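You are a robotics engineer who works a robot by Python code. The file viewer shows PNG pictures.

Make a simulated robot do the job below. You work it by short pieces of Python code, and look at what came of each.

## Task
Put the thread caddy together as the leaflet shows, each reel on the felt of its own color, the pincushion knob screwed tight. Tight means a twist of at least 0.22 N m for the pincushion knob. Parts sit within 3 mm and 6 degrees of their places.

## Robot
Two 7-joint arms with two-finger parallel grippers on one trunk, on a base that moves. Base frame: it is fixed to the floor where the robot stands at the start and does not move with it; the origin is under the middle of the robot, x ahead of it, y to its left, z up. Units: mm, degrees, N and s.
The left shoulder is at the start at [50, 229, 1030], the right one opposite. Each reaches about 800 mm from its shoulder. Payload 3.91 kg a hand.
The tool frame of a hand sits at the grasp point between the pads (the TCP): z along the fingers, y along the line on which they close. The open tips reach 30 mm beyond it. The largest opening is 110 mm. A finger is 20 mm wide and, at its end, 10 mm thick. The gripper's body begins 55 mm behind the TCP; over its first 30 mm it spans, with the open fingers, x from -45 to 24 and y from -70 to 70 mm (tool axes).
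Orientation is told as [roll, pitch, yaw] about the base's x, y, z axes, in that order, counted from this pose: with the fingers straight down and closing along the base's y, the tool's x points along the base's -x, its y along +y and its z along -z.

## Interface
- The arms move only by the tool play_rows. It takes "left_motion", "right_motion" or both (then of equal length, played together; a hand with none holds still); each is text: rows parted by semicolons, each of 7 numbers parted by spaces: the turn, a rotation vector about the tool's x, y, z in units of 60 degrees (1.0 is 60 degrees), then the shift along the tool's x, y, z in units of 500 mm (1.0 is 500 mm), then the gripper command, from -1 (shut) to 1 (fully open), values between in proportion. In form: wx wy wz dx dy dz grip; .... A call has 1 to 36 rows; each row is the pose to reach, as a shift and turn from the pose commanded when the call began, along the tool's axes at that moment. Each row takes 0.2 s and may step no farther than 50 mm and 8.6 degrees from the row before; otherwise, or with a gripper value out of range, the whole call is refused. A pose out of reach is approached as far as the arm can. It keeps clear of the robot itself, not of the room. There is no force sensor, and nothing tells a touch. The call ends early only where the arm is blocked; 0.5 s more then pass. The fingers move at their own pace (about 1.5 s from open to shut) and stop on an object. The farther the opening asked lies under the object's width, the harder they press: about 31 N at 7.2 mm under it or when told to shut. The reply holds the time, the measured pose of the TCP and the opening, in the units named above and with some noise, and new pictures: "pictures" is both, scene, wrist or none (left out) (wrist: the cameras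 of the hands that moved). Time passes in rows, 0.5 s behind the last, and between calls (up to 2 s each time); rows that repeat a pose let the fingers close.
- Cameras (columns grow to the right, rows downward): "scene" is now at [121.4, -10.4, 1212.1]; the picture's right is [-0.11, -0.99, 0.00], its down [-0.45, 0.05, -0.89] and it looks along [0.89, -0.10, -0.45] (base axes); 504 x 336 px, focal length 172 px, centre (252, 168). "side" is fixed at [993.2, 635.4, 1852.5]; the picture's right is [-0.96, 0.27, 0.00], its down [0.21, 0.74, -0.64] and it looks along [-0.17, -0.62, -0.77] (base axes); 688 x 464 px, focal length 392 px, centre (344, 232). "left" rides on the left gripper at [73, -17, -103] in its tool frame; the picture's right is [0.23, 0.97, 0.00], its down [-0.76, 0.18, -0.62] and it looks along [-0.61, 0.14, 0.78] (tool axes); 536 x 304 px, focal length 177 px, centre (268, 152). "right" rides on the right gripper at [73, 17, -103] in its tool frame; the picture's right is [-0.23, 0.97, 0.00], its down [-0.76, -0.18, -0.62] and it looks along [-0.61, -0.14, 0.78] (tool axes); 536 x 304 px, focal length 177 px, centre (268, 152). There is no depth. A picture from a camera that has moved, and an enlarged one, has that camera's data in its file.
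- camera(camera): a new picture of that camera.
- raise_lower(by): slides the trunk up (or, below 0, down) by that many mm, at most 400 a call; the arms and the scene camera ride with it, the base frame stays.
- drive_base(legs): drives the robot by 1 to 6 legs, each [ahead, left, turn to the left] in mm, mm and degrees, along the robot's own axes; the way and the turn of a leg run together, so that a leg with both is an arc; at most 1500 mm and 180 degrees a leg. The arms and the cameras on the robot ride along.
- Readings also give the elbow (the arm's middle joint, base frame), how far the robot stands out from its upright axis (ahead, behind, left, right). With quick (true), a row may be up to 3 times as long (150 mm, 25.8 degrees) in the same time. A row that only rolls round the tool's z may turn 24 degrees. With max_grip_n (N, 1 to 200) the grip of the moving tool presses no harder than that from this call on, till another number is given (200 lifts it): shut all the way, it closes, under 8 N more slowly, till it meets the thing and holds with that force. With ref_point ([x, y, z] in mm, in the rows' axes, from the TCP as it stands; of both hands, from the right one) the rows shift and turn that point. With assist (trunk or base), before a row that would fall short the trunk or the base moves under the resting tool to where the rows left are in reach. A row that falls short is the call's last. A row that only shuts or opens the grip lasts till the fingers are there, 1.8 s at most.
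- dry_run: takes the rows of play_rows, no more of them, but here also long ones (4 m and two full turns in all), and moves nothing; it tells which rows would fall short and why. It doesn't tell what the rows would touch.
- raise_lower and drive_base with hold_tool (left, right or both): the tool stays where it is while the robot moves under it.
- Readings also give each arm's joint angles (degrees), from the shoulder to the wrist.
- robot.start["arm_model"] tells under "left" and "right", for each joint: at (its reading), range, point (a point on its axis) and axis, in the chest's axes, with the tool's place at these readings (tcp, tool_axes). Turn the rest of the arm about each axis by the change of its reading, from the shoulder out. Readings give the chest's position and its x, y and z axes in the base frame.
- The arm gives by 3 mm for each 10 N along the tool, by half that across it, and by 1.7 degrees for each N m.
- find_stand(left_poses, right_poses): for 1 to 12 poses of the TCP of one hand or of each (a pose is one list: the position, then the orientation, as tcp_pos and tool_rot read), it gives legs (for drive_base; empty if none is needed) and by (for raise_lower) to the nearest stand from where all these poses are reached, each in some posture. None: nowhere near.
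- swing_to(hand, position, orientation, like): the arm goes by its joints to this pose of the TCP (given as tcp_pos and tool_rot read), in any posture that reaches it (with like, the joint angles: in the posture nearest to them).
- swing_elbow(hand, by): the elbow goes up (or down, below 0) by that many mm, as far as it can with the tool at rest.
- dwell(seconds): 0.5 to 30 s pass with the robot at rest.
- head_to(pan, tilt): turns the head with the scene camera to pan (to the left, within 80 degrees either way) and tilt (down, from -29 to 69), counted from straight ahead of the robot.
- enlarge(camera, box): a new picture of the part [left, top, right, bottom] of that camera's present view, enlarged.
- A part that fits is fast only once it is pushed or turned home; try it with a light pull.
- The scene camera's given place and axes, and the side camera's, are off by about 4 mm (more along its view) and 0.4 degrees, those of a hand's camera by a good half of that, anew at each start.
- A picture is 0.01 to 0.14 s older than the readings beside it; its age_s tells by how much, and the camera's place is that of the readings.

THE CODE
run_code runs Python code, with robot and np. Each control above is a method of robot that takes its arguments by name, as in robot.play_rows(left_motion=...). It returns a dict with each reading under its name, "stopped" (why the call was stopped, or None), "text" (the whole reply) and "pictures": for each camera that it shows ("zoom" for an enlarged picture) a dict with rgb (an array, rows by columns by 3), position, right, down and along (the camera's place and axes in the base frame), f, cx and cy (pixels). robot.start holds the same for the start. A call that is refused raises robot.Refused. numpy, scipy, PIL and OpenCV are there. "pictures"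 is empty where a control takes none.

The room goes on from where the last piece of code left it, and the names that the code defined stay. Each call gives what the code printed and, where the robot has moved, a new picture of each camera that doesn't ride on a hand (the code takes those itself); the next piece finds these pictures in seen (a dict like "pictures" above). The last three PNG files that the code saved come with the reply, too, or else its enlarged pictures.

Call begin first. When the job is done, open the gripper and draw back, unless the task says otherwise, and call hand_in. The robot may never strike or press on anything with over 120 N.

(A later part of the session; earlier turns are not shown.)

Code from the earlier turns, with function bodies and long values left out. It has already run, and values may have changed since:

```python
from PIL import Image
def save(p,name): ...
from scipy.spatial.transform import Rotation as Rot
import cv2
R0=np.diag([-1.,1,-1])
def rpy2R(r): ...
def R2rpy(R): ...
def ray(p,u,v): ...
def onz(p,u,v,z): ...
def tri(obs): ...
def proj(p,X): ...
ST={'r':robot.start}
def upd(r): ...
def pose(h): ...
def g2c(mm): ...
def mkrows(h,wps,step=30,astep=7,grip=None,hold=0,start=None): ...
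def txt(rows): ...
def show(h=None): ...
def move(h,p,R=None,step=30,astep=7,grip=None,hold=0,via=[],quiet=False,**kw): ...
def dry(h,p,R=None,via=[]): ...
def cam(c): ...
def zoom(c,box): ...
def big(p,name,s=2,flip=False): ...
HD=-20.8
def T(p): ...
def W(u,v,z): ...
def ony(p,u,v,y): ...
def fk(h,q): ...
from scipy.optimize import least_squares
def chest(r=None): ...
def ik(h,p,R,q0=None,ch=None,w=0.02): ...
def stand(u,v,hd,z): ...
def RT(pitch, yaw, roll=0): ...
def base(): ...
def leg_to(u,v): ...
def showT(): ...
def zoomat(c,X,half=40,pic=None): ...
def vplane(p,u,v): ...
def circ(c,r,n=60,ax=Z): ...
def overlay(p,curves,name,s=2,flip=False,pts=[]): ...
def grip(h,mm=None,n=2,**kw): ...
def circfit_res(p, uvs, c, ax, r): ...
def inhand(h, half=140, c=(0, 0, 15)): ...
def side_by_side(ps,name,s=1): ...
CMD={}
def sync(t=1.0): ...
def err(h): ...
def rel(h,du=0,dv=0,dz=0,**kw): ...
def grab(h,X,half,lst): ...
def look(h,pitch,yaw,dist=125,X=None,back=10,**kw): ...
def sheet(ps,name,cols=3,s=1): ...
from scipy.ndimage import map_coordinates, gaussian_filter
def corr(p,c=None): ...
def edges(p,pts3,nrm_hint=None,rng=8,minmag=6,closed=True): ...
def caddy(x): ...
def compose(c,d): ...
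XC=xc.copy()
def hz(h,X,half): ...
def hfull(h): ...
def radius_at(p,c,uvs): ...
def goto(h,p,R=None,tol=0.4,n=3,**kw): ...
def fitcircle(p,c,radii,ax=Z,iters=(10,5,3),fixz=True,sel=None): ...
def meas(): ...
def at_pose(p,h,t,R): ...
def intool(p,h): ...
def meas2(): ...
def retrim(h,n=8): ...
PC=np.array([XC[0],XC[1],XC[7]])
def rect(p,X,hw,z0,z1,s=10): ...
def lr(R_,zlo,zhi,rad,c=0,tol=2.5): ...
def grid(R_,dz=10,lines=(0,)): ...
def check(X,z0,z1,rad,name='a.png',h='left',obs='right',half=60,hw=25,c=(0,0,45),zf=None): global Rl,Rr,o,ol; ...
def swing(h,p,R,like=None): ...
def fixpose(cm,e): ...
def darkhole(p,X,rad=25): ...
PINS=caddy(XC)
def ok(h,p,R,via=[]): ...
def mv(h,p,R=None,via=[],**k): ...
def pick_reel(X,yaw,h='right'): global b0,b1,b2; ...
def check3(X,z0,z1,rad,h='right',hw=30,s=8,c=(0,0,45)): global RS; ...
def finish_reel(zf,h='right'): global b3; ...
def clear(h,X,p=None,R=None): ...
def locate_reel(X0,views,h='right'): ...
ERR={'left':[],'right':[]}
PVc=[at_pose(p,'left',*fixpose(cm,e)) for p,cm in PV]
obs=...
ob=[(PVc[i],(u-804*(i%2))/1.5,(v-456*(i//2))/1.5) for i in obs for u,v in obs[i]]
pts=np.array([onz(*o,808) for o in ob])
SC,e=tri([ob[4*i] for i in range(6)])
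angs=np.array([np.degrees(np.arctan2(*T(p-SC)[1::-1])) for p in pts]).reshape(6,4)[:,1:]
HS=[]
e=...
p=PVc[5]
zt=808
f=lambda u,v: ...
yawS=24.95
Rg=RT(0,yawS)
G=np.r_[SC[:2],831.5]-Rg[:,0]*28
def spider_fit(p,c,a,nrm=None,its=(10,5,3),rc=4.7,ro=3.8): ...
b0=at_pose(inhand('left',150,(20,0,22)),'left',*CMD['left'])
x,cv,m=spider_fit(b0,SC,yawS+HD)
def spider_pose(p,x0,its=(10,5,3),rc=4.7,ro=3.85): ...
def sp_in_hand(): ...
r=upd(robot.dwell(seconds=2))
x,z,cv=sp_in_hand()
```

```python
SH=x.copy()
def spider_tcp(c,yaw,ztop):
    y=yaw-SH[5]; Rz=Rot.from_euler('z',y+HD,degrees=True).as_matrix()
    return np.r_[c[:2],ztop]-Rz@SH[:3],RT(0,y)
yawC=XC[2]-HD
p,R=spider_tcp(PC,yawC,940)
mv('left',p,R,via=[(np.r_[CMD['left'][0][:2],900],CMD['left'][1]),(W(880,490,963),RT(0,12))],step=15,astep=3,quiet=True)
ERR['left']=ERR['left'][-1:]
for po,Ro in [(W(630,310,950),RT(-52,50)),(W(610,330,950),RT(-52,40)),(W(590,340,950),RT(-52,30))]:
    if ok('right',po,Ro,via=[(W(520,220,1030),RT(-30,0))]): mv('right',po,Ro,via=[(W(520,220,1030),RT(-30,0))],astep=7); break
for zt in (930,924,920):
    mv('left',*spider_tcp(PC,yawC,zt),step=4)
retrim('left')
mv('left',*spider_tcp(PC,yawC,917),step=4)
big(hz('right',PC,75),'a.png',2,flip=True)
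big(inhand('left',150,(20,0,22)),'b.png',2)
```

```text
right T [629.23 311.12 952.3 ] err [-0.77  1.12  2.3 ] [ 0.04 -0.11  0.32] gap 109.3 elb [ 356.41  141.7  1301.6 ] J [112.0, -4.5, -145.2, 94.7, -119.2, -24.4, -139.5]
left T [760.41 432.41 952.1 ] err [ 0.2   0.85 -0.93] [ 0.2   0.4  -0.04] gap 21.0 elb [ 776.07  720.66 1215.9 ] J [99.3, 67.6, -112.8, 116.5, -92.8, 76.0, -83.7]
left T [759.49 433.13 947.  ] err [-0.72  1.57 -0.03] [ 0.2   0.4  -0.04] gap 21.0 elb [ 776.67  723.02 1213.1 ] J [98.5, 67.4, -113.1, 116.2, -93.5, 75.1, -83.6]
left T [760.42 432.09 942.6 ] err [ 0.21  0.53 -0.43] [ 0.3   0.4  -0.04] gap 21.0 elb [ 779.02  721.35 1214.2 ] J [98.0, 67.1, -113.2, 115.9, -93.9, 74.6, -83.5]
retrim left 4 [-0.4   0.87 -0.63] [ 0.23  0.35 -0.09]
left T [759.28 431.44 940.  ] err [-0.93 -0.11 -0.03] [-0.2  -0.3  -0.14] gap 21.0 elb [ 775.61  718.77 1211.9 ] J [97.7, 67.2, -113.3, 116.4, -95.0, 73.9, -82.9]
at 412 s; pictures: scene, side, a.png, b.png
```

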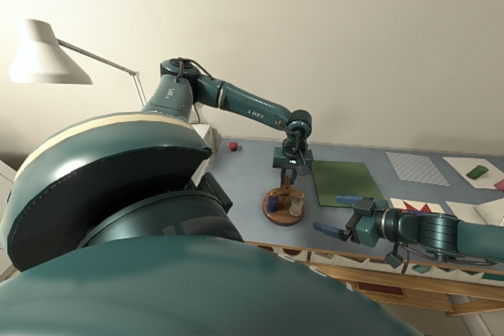

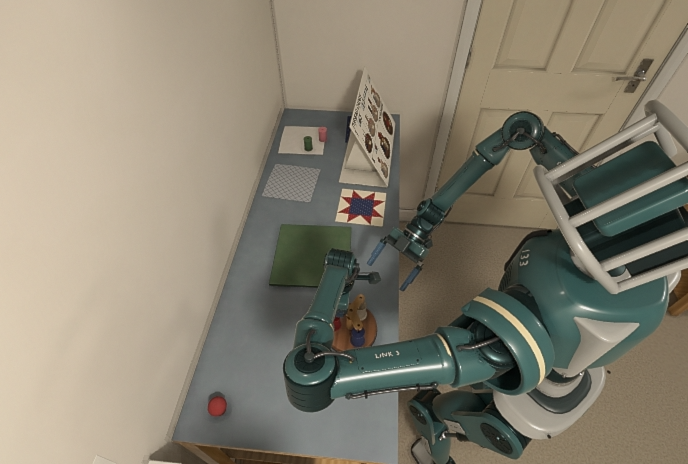

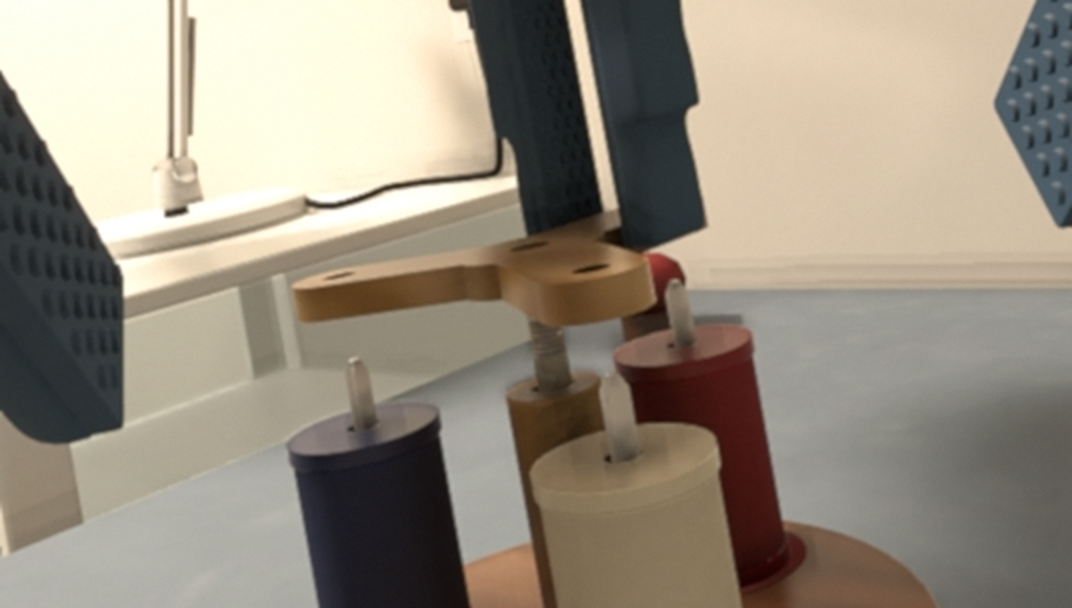

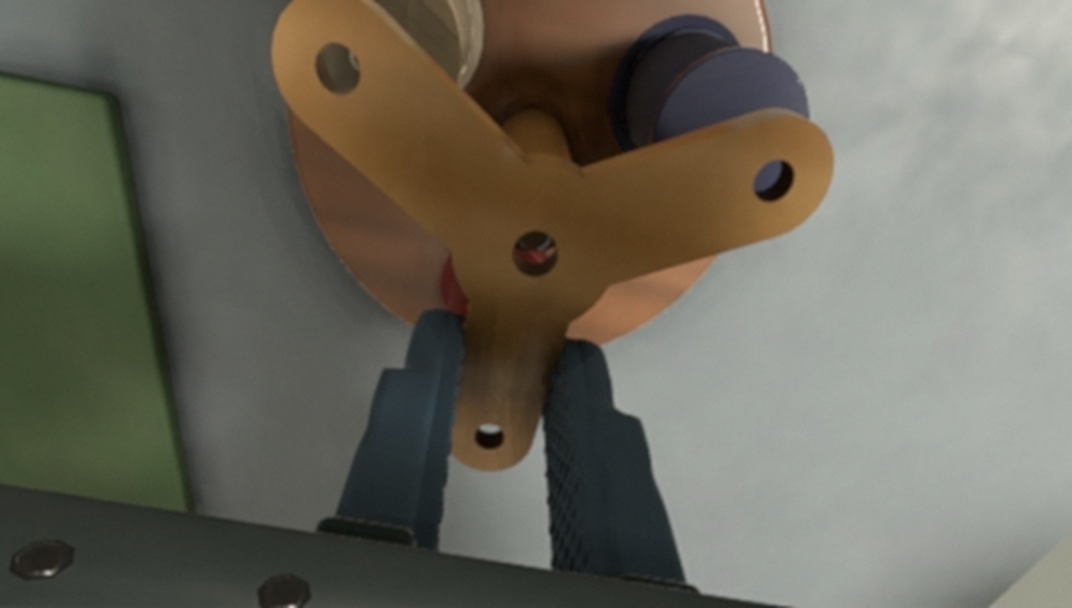

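```python
def sp_check(z0=875,z1=925):
    global RS
    RS=[]
    for X in (PC,PINS[1],PINS[0]):
        o=hz('right',np.r_[X[:2],(z0+z1)/2],45); RS.append(rect(o,X,15,z0,z1,14))
    ol=at_pose(inhand('left',70,(28,0,70)),'left',*CMD['left']); RS.append(rect(ol,PC,15,z0-50,z1,7))
    ims=[grid(R_) for R_ in RS]; H=min(i.shape[0] for i in ims)
    Image.fromarray(np.hstack([i[:H] for i in ims])).save('a.png'); print([T(R_['rt'])[:2] for R_ in RS])
    return ol
ol=sp_check()
big(ol,'b.png',2)
```

```text
[array([ 0.73, -0.69]), array([ 0.82, -0.57]), array([ 0.69, -0.72]), array([ 0.31, -0.95])]
at 412 s; pictures: a.png, b.png
```

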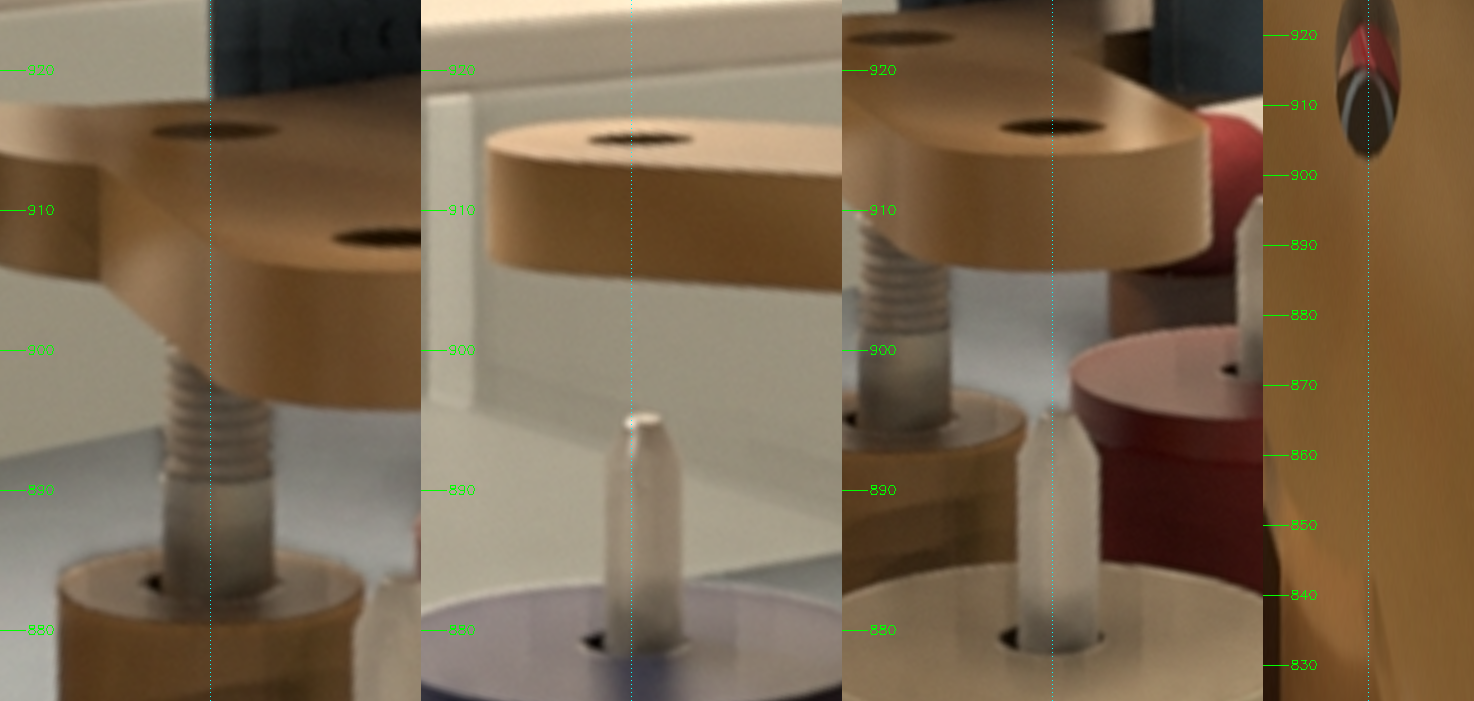

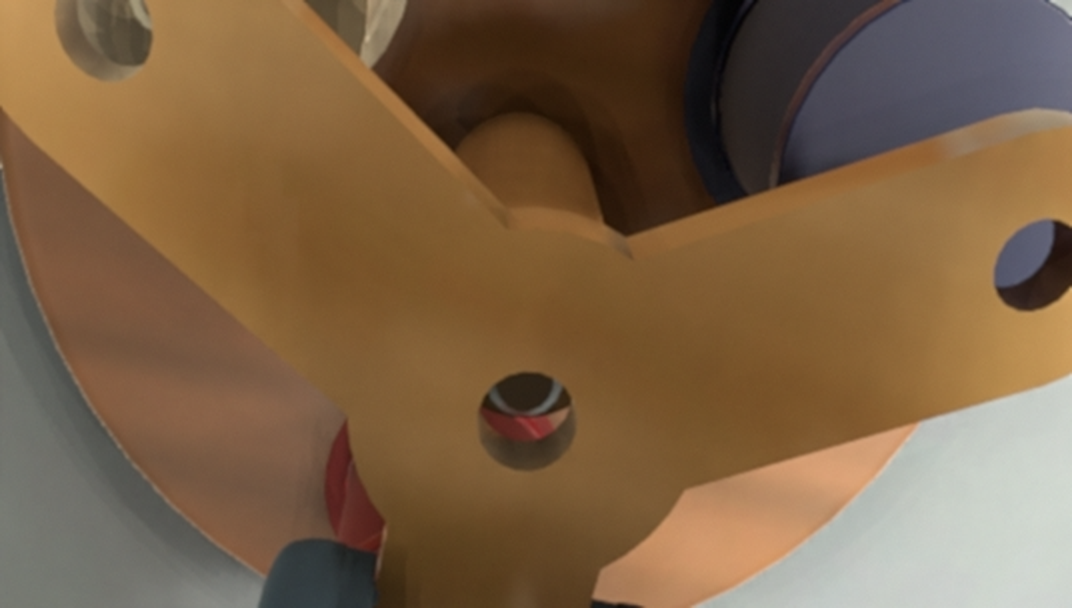

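```python
rel('left',du=0.4,dv=0.1,dz=-2,step=1)
rel('left',dz=-6.5,step=1)
x,z,cv=sp_in_hand()
ol=sp_check(); big(ol,'b.png',2)
```

```text
left T [757.96 430.41 938.1 ] err [-2.65 -1.25  0.07] [-0.2  -0.3  -0.14] gap 21.0 elb [ 775.61  718.77 1211.9 ] J [97.4, 67.1, -113.4, 116.2, -95.2, 73.7, -82.9]
left T [761.26 430.16 933.1 ] err [ 0.65 -1.49  1.57] [-0.2  -0.3  -0.14] gap 21.0 elb [ 778.26  721.38 1214.3 ] J [96.6, 66.9, -113.7, 115.7, -95.7, 72.9, -83.0]
spider in hand [-28.86   0.37 -23.13  -0.67   0.2    0.25] 0.24
[array([ 0.73, -0.69]), array([ 0.82, -0.57]), array([ 0.69, -0.72]), array([ 0.31, -0.95])]
at 414 s; pictures: scene, side, a.png, b.png
```

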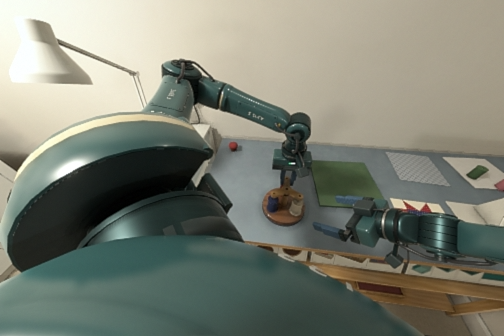

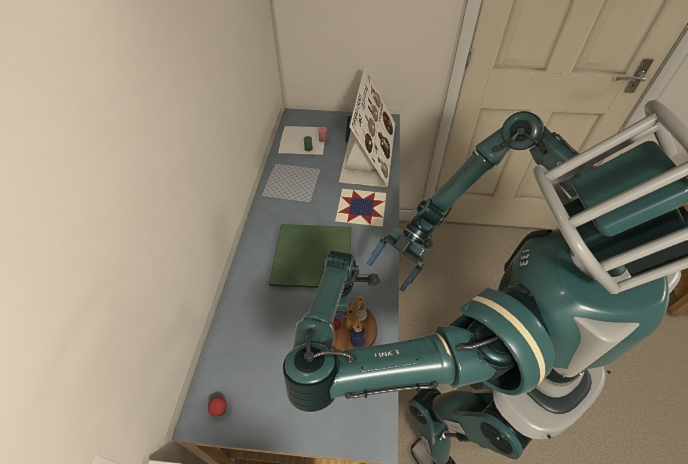

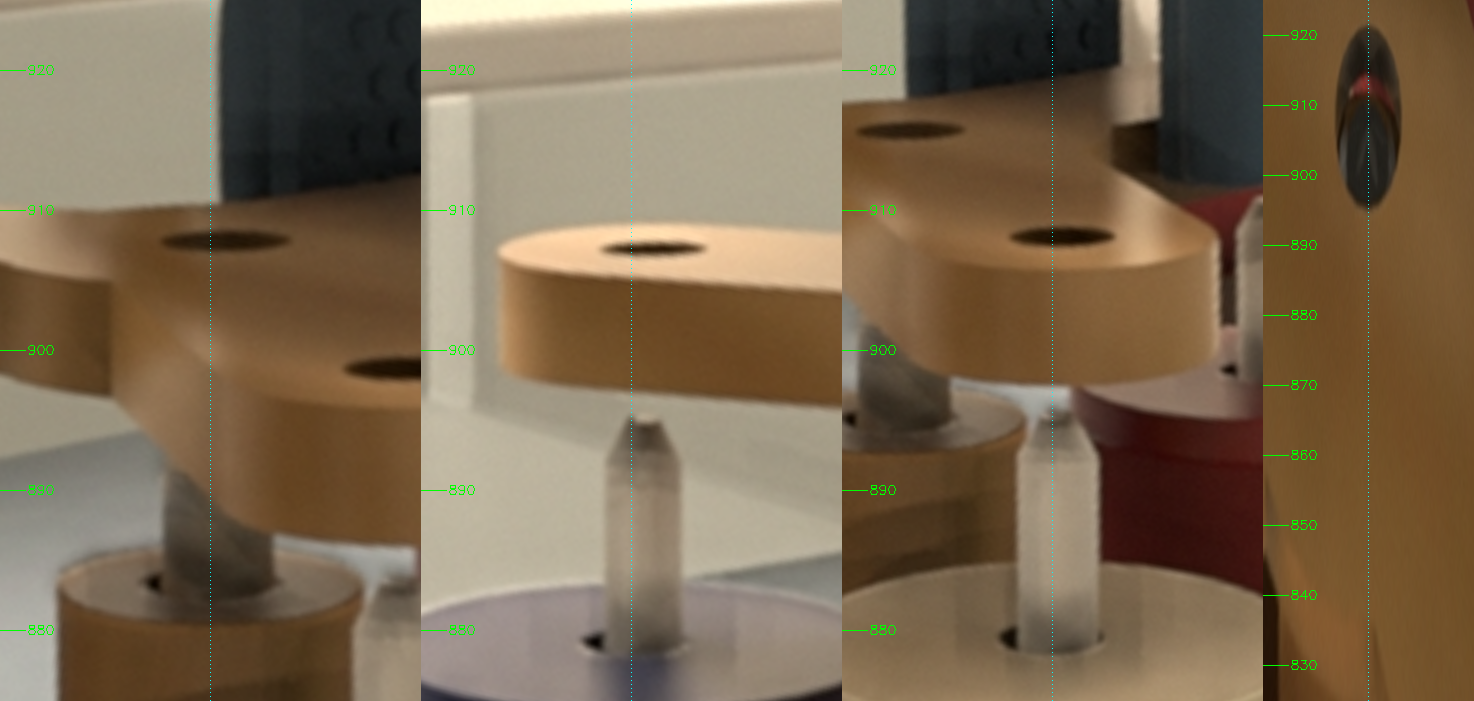

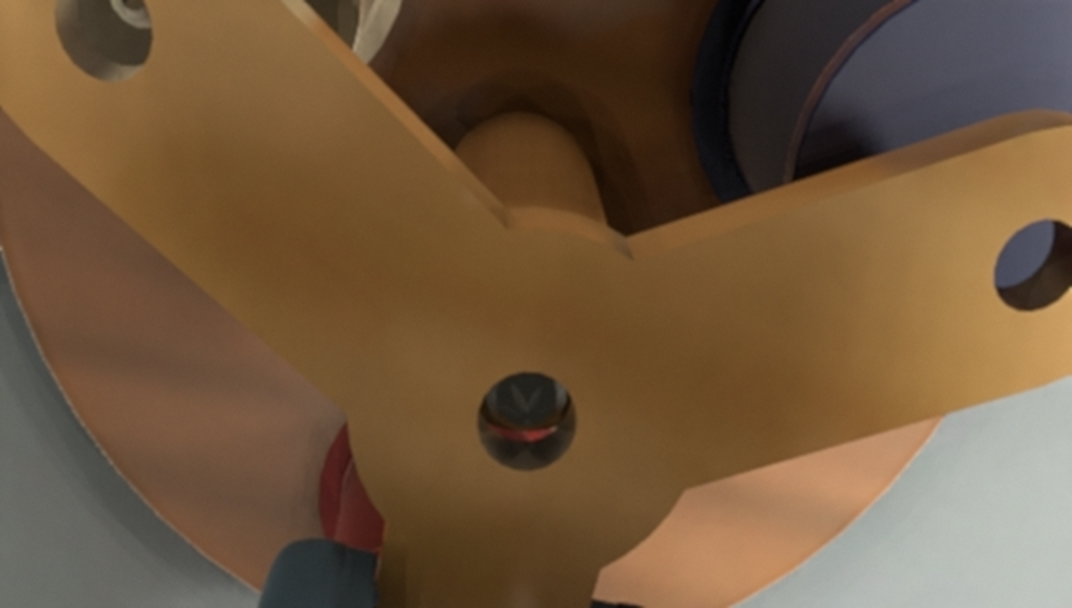

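```python
rel('left',du=-0.5,dv=0.1,dz=-8,step=1)
x,z,cv=sp_in_hand()
if abs(x[4])<2 and abs(x[3])<2:
    rel('left',dz=-7.5,step=1,hold=2)
ol=sp_check(); big(inhand('left',150,(20,0,22)),'b.png',2)
```

```text
left T [758.2  431.46 924.7 ] err [-1.91 -0.3   1.17] [-0.2  -0.3  -0.14] gap 21.0 elb [ 780.8   720.31 1208.4 ] J [95.5, 66.6, -114.0, 115.5, -96.7, 71.8, -82.7]
spider in hand [-28.86   0.39 -23.09  -0.73   0.07   0.29] 0.45
left T [759.66 431.27 917.2 ] err [-0.45 -0.49  1.17] [-0.2  -0.2  -0.14] gap 21.0 elb [ 779.49  713.61 1206.1 ] J [94.5, 66.1, -114.3, 114.7, -97.3, 70.8, -82.7]
[array([ 0.73, -0.69]), array([ 0.82, -0.57]), array([ 0.69, -0.72]), array([ 0.3 , -0.95])]
at 418 s; pictures: scene, side, a.png, b.png
```

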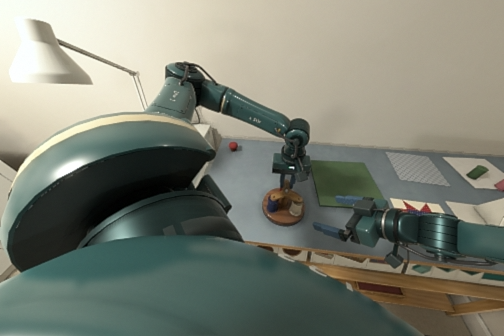

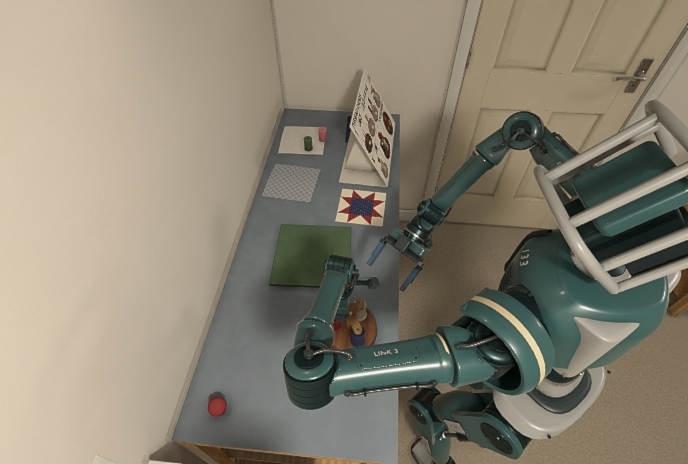

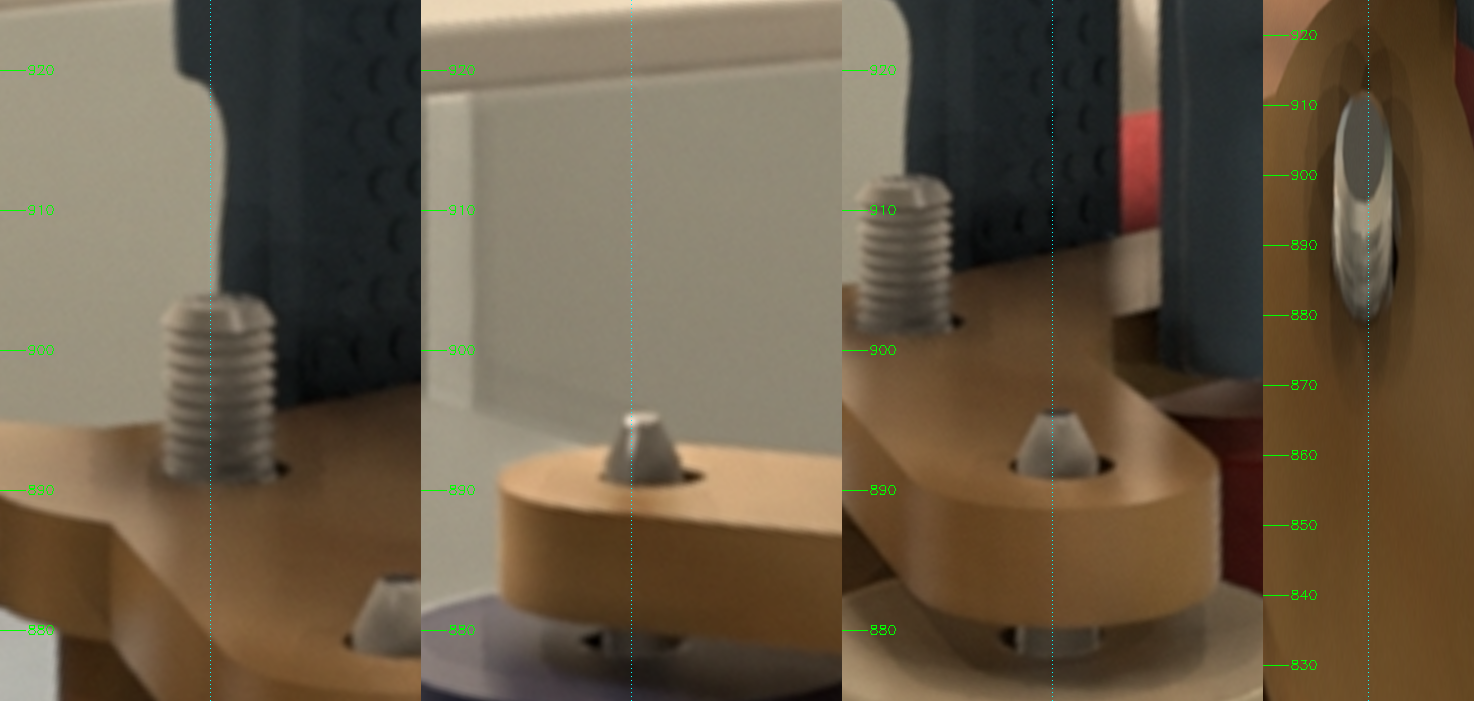

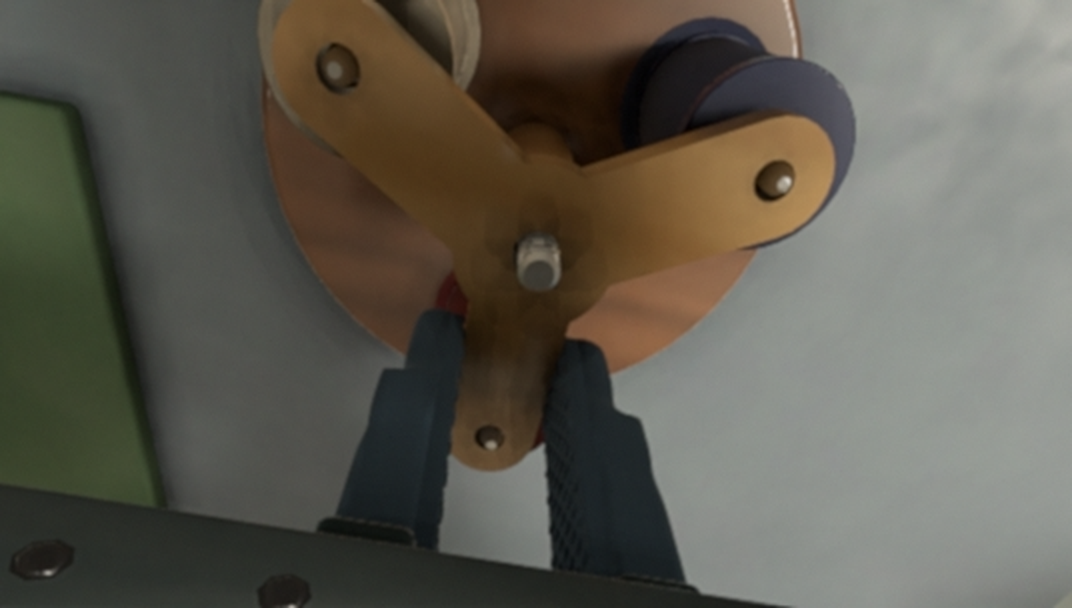

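```python
grip('left',36,n=3)
rel('left',dz=60,step=10)
ol=sp_check()
KN0=W(1040,682,825)
mv('left',W(950,600,980),RT(0,0),grip=1.0)
KV=[]
for pitch,yaw,d in [(-45,10,130),(-25,20,110),(-10,20,100)]:
    look('left',pitch,yaw,d,X=KN0,back=0); KV.append((inhand('left',70,(0,0,d)),CMD['left'])); print(T(np.array(ST['r']['left_elbow'])),ST['r']['left_joint angles'])
sheet([p for p,c in KV],'b.png',cols=2,s=1.5)
```

```text
left gap 36.1 T [759.66 431.27 917.2 ] [-0.1 -0.2 -0.7]
left T [759.73 431.08 977.  ] err [-0.38 -0.67  0.97] [-0.3  -0.2  -0.14] gap 36.1 elb [ 774.81  728.2  1228.3 ] J [105.3, 68.1, -114.0, 117.7, -89.7, 78.6, -83.8]
[array([ 0.73, -0.69]), array([ 0.82, -0.57]), array([ 0.69, -0.72]), array([ 0.3 , -0.95])]
left T [948.03 599.42 980.2 ] err [-1.97 -0.58  0.2 ] [-0.4 -0.4 -0. ] gap 109.8 elb [ 732.49  812.57 1201.1 ] J [102.4, 86.2, -108.1, 86.4, -88.9, 83.8, -131.4]
[ 678.11  876.31 1182.1 ] [90.6, 101.8, -118.1, 114.0, -153.1, 60.9, -82.3]
[ 713.34  839.32 1184.9 ] [93.6, 92.6, -110.5, 92.5, -116.5, 65.4, -102.5]
[ 736.11  810.09 1189.4 ] [92.9, 85.0, -109.1, 70.7, -92.8, 68.7, -124.2]
at 428 s; pictures: scene, side, a.png, b.png
```

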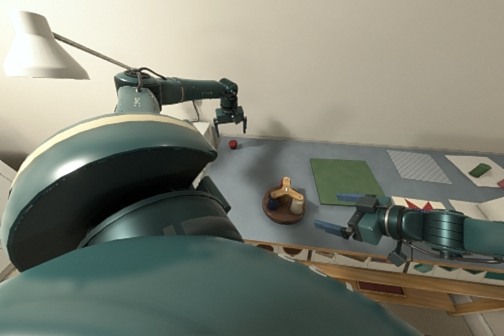

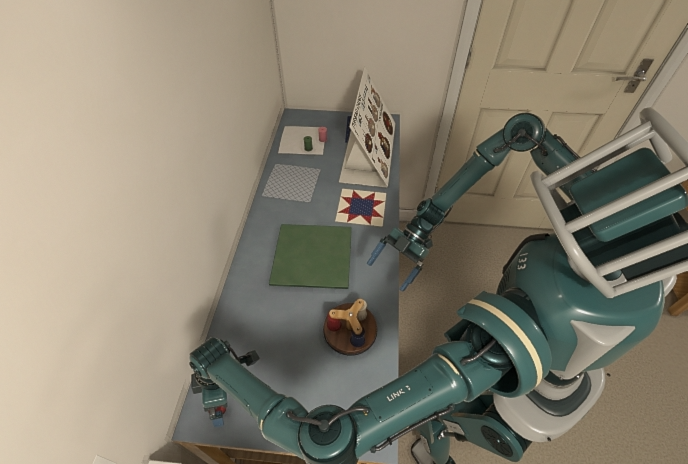

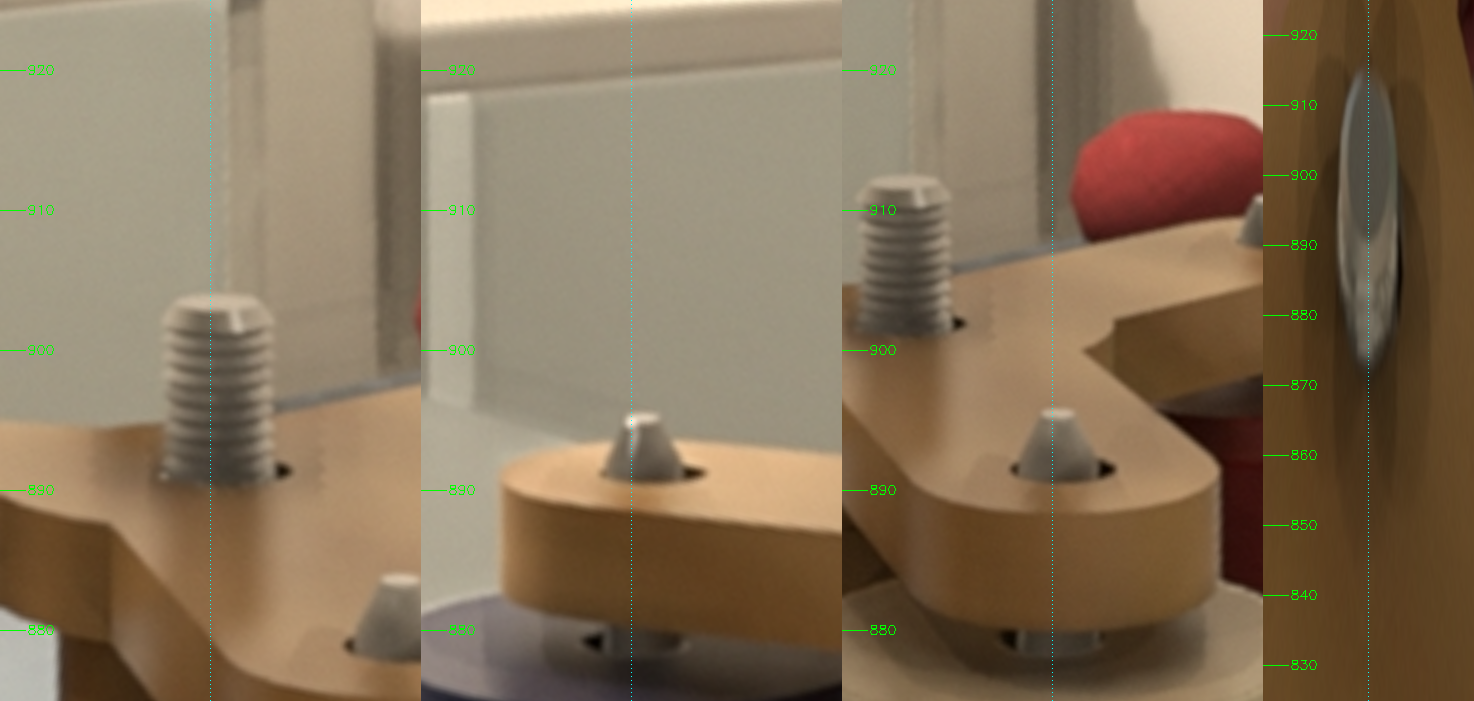

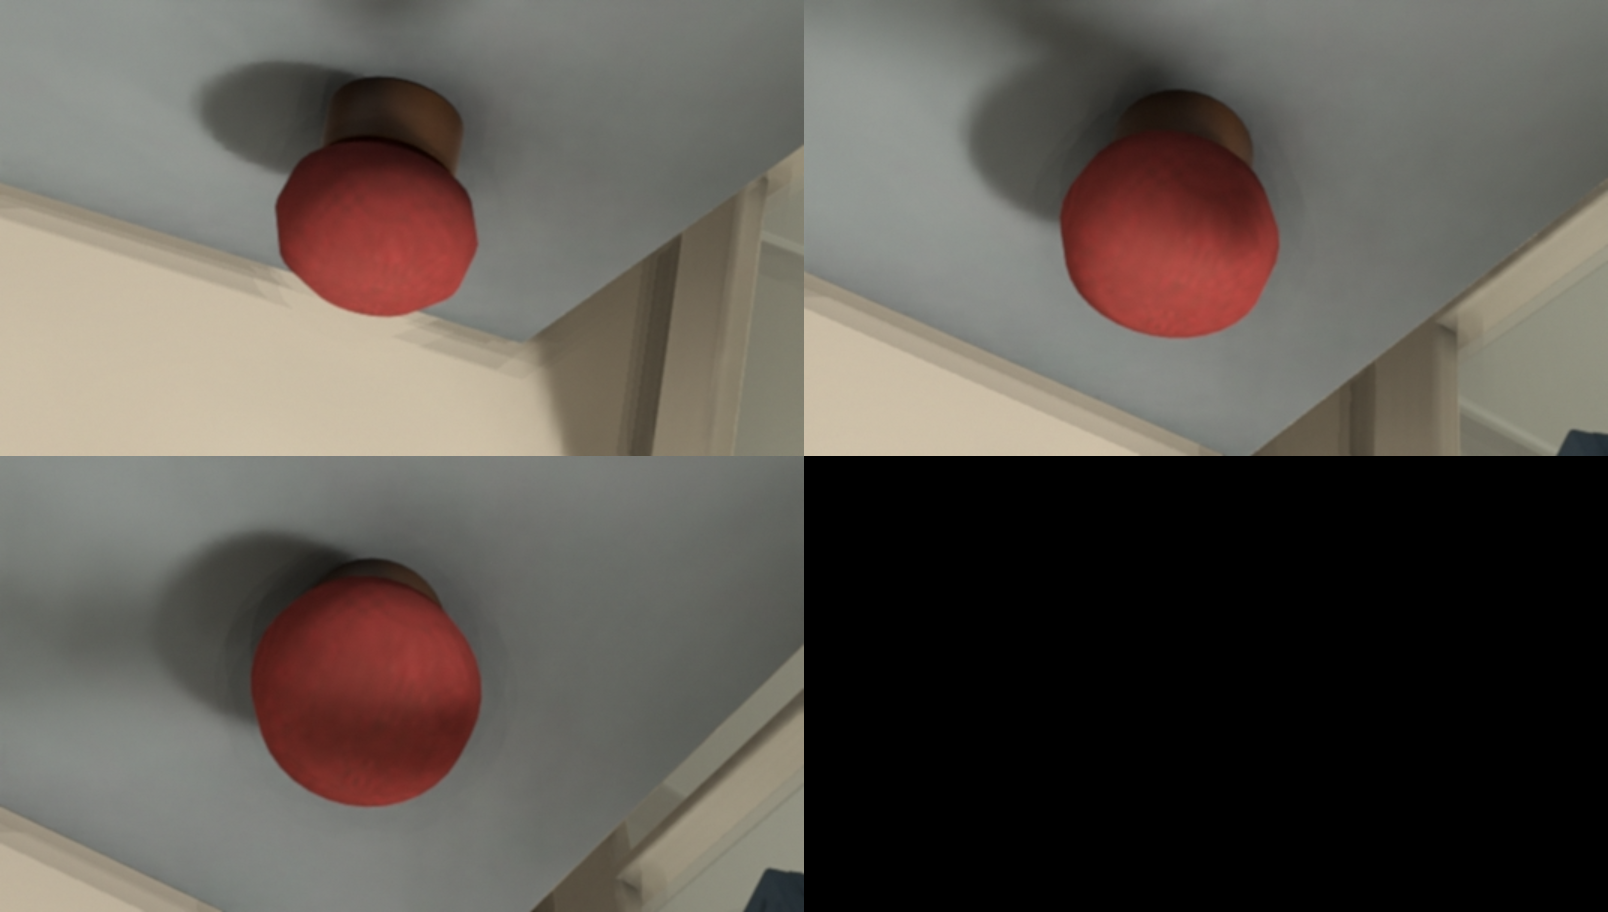

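```python
for pitch,yaw,d in [(0,-10,95),(0,60,90),(0,120,90),(0,30,70)]:
    try:
        look('left',pitch,yaw,d,X=KN0,back=0); KV.append((inhand('left',70,(0,0,d)),CMD['left']))
    except RuntimeError as ex: print(ex)
e=np.mean(ERR['left'][-7:],0); KVc=[at_pose(p,'left',*fixpose(cm,e)) for p,cm in KV]; retrim('left',7)
def redmask(p):
    a=gaussian_filter(p['rgb'].astype(float),(1,1,0)); m=(a[...,0]>1.9*a[...,1])&(a[...,0]>40)&(a[...,1]<1.25*a[...,2]+4)
    n,l,st,_=cv2.connectedComponentsWithStats(m.astype(np.uint8)); return l==1+np.argmax(st[1:,4])
def bearing(p,m):
    yy,xx=np.nonzero(m); d=np.array(p['along'])+np.outer((xx+.5-p['cx'])/p['f'],p['right'])+np.outer((yy+.5-p['cy'])/p['f'],p['down'])
    a=np.arctan2(d[:,1],d[:,0]); a0=np.angle(np.exp(1j*a).mean()); a=a0+np.angle(np.exp(1j*(a-a0))); return (a.min()+a.max())/2,(a.max()-a.min())/2
A=[];B=[];HW=[]
for p in KVc:
    a,hw=bearing(p,redmask(p)); n=np.array([-np.sin(a),np.cos(a)]); A.append(n);B.append(n@p['position'][:2]);HW.append(hw)
xy=np.linalg.lstsq(np.array(A),np.array(B),rcond=None)[0]; KN=np.r_[xy,825]; print(T(KN),np.array(A)@xy-B,[round(np.sin(h)*np.linalg.norm(xy-p['position'][:2]),1) for h,p in zip(HW,KVc)])
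RS=[rect(KVc[0],KN,32,780,860,10),rect(KVc[1],KN,32,780,860,10)]
Image.fromarray(np.hstack([grid(R_,lines=(-16,0,16)) for R_ in RS])).save('a.png')
big(zoomat('scene',KN,42),'b.png',2)
```

```text
retrim left 7 [-0.61 -0.91  1.54] [-0.12 -0.38 -0.07]
[1044.68  678.56  825.  ] [-0.49  0.46  0.19 -0.65  0.14 -0.52  0.19] [np.float64(23.0), np.float64(23.0), np.float64(23.2), np.float64(23.3), np.float64(23.4), np.float64(23.4), np.float64(23.4)]
at 436 s; pictures: scene, side, a.png, b.png
```

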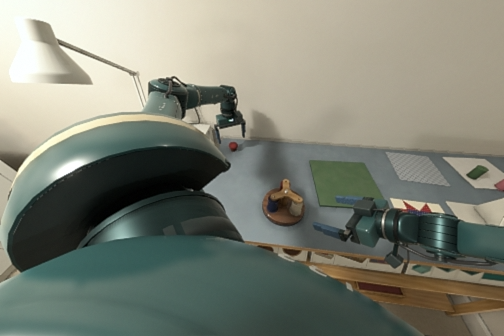

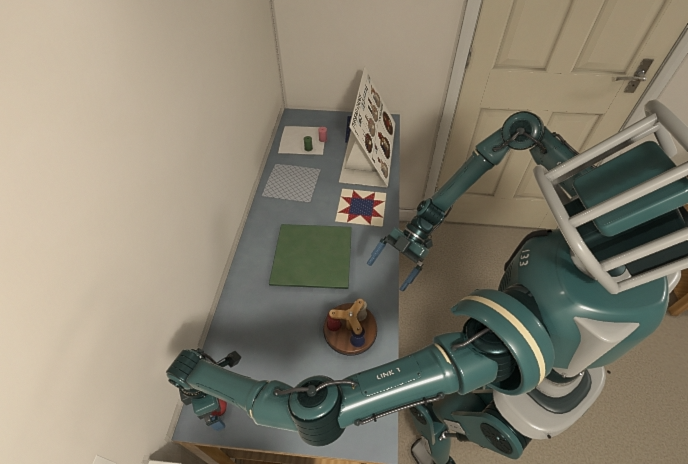

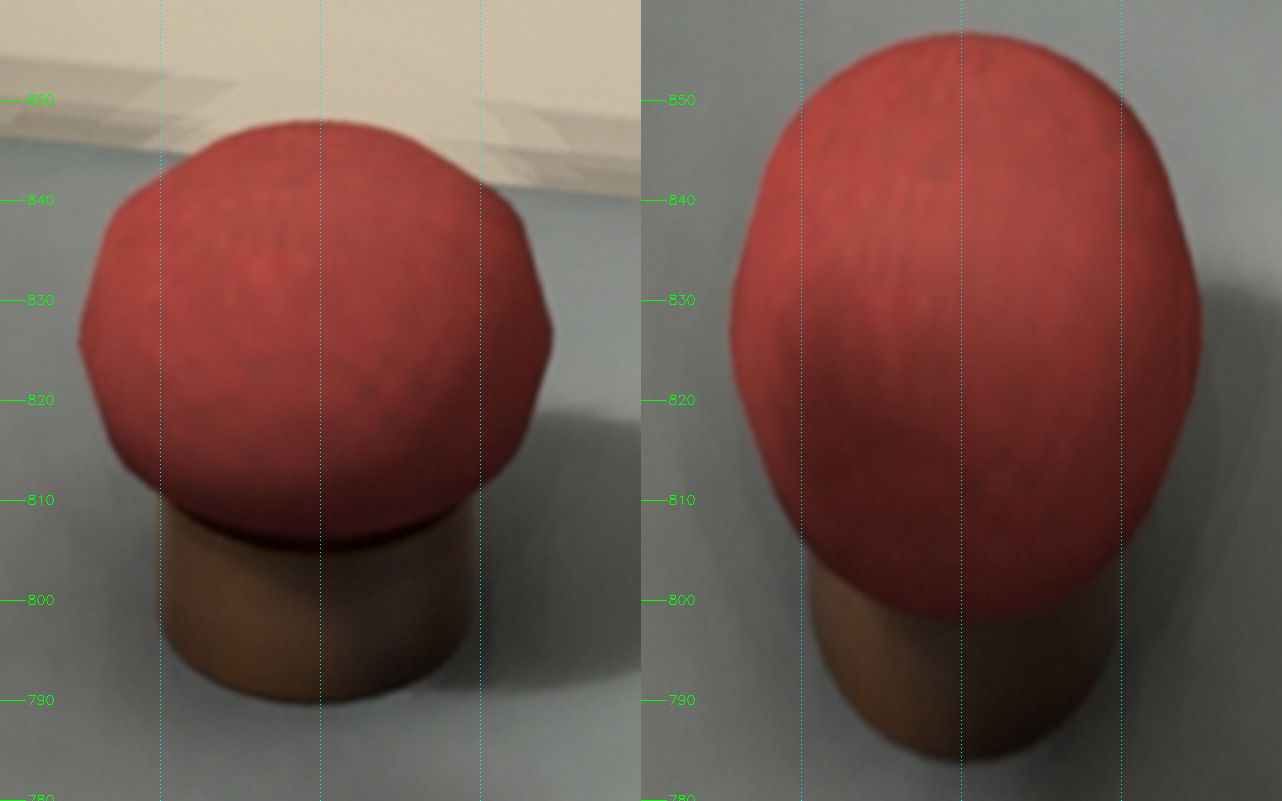

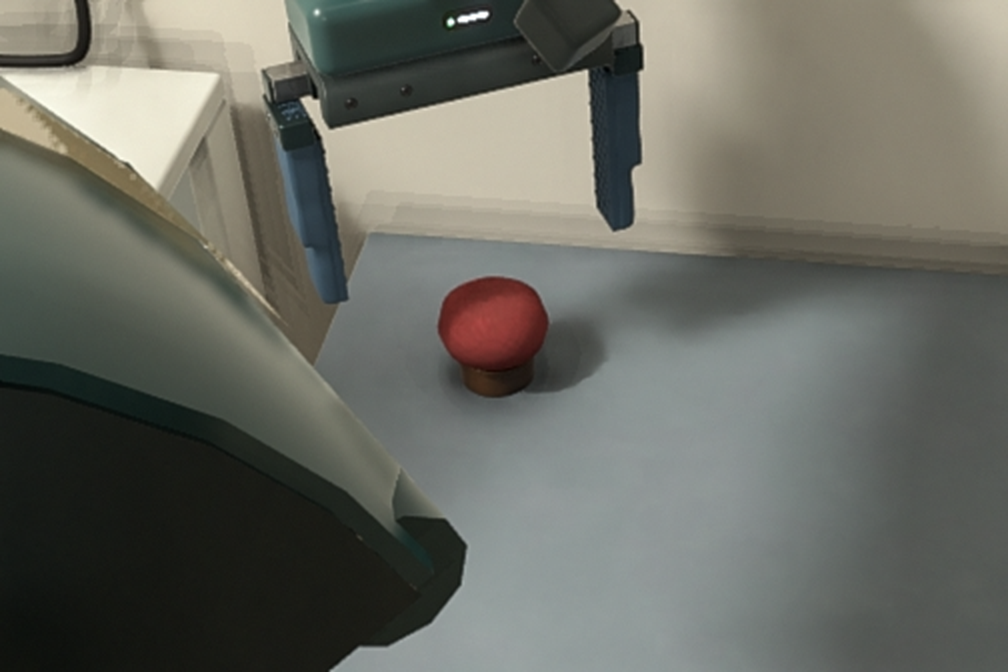

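```python
Rg=RT(0,10); G=np.r_[KN[:2],842]
mv('left',G+[0,0,45],Rg,grip=g2c(66),hold=5)
mv('left',G,Rg,step=8)
def knob_in_hand(h='left',zeq=-15.5):
    z=at_pose(inhand(h,100),h,np.zeros(3),R0); m=redmask(z); a,hw=bearing(z,m)
    dist=23.3/np.sin(hw); c=z['position'][:2]+dist*np.array([np.cos(a),np.sin(a)])
    print('knob centre by bearings',c); return z,c
b0,c=knob_in_hand(); overlay(b0,[circ([0,0,-15.5],23.3),circ([0,0,-42],15.7)],'a.png')
```

```text
left T [1045.01  677.55  886.9 ] err [ 0.33 -1.01 -0.1 ] [ 0.02 -0.1   0.1 ] gap 67.9 elb [ 767.96  746.24 1168.1 ] J [73.8, 71.7, -97.0, 42.5, -76.5, 71.2, -152.6]
left T [1045.48  679.97  842.4 ] err [0.8  1.41 0.4 ] [ 0.02 -0.1   0.1 ] gap 65.9 elb [ 769.46  719.75 1145.3 ] J [66.2, 66.3, -96.0, 34.1, -71.4, 66.7, -157.0]
knob centre by bearings [-1.61 -0.01]
at 440 s; pictures: scene, side, a.png
```

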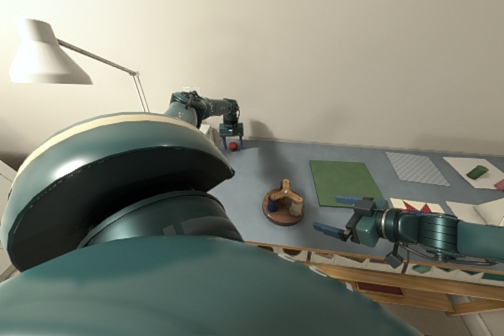

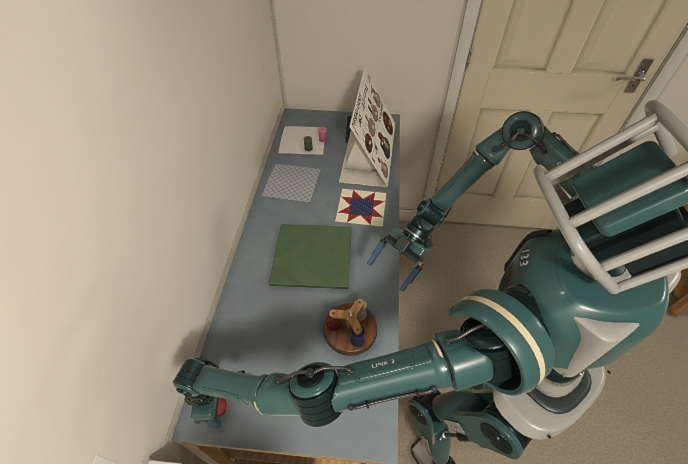

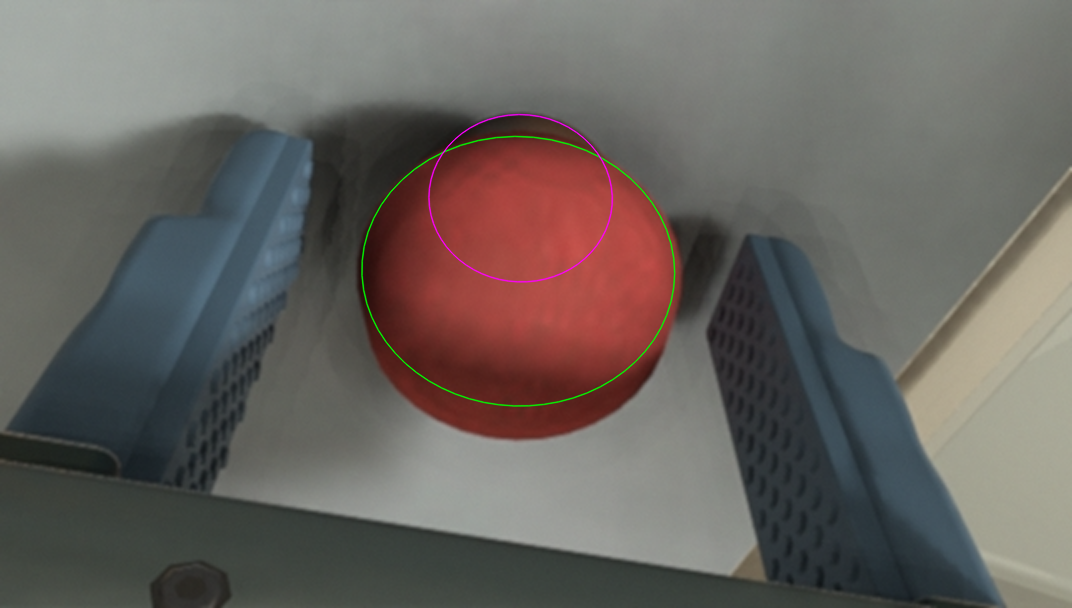

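```python
grip('left',None,n=3,max_grip_n=20)
b1,c=knob_in_hand()
rel('left',dz=6,step=3,hold=3)
r=upd(robot.dwell(seconds=2)); print(r['left_finger_gap'])
b2,c=knob_in_hand()
mv('left',W(900,570,850),RT(0,10),step=15)
b3,c=knob_in_hand()
sheet([b0,b1,b2,b3],'a.png',cols=2,s=1.5)
```

```text
left gap 43.3 T [1045.53  680.1   842.4 ] [ 0.  -0.1 10.1]
knob centre by bearings [0.69 1.88]
left T [1044.99  677.86  847.8 ] err [ 0.31 -0.7  -0.2 ] [ 0.02 -0.1   0.1 ] gap 43.3 elb [ 768.06  726.81 1148.5 ] J [67.2, 67.3, -96.1, 36.0, -72.4, 67.2, -156.0]
43.3
knob centre by bearings [0.21 1.7 ]
left T [899.19 568.88 851.4 ] err [-0.81 -1.12  1.4 ] [ 0.02 -0.1   0.1 ] gap 43.3 elb [ 747.46  788.09 1179.  ] J [69.7, 80.6, -96.9, 90.6, -94.1, 63.2, -110.3]
knob centre by bearings [1.69 2.25]
at 448 s; pictures: scene, side, a.png
```

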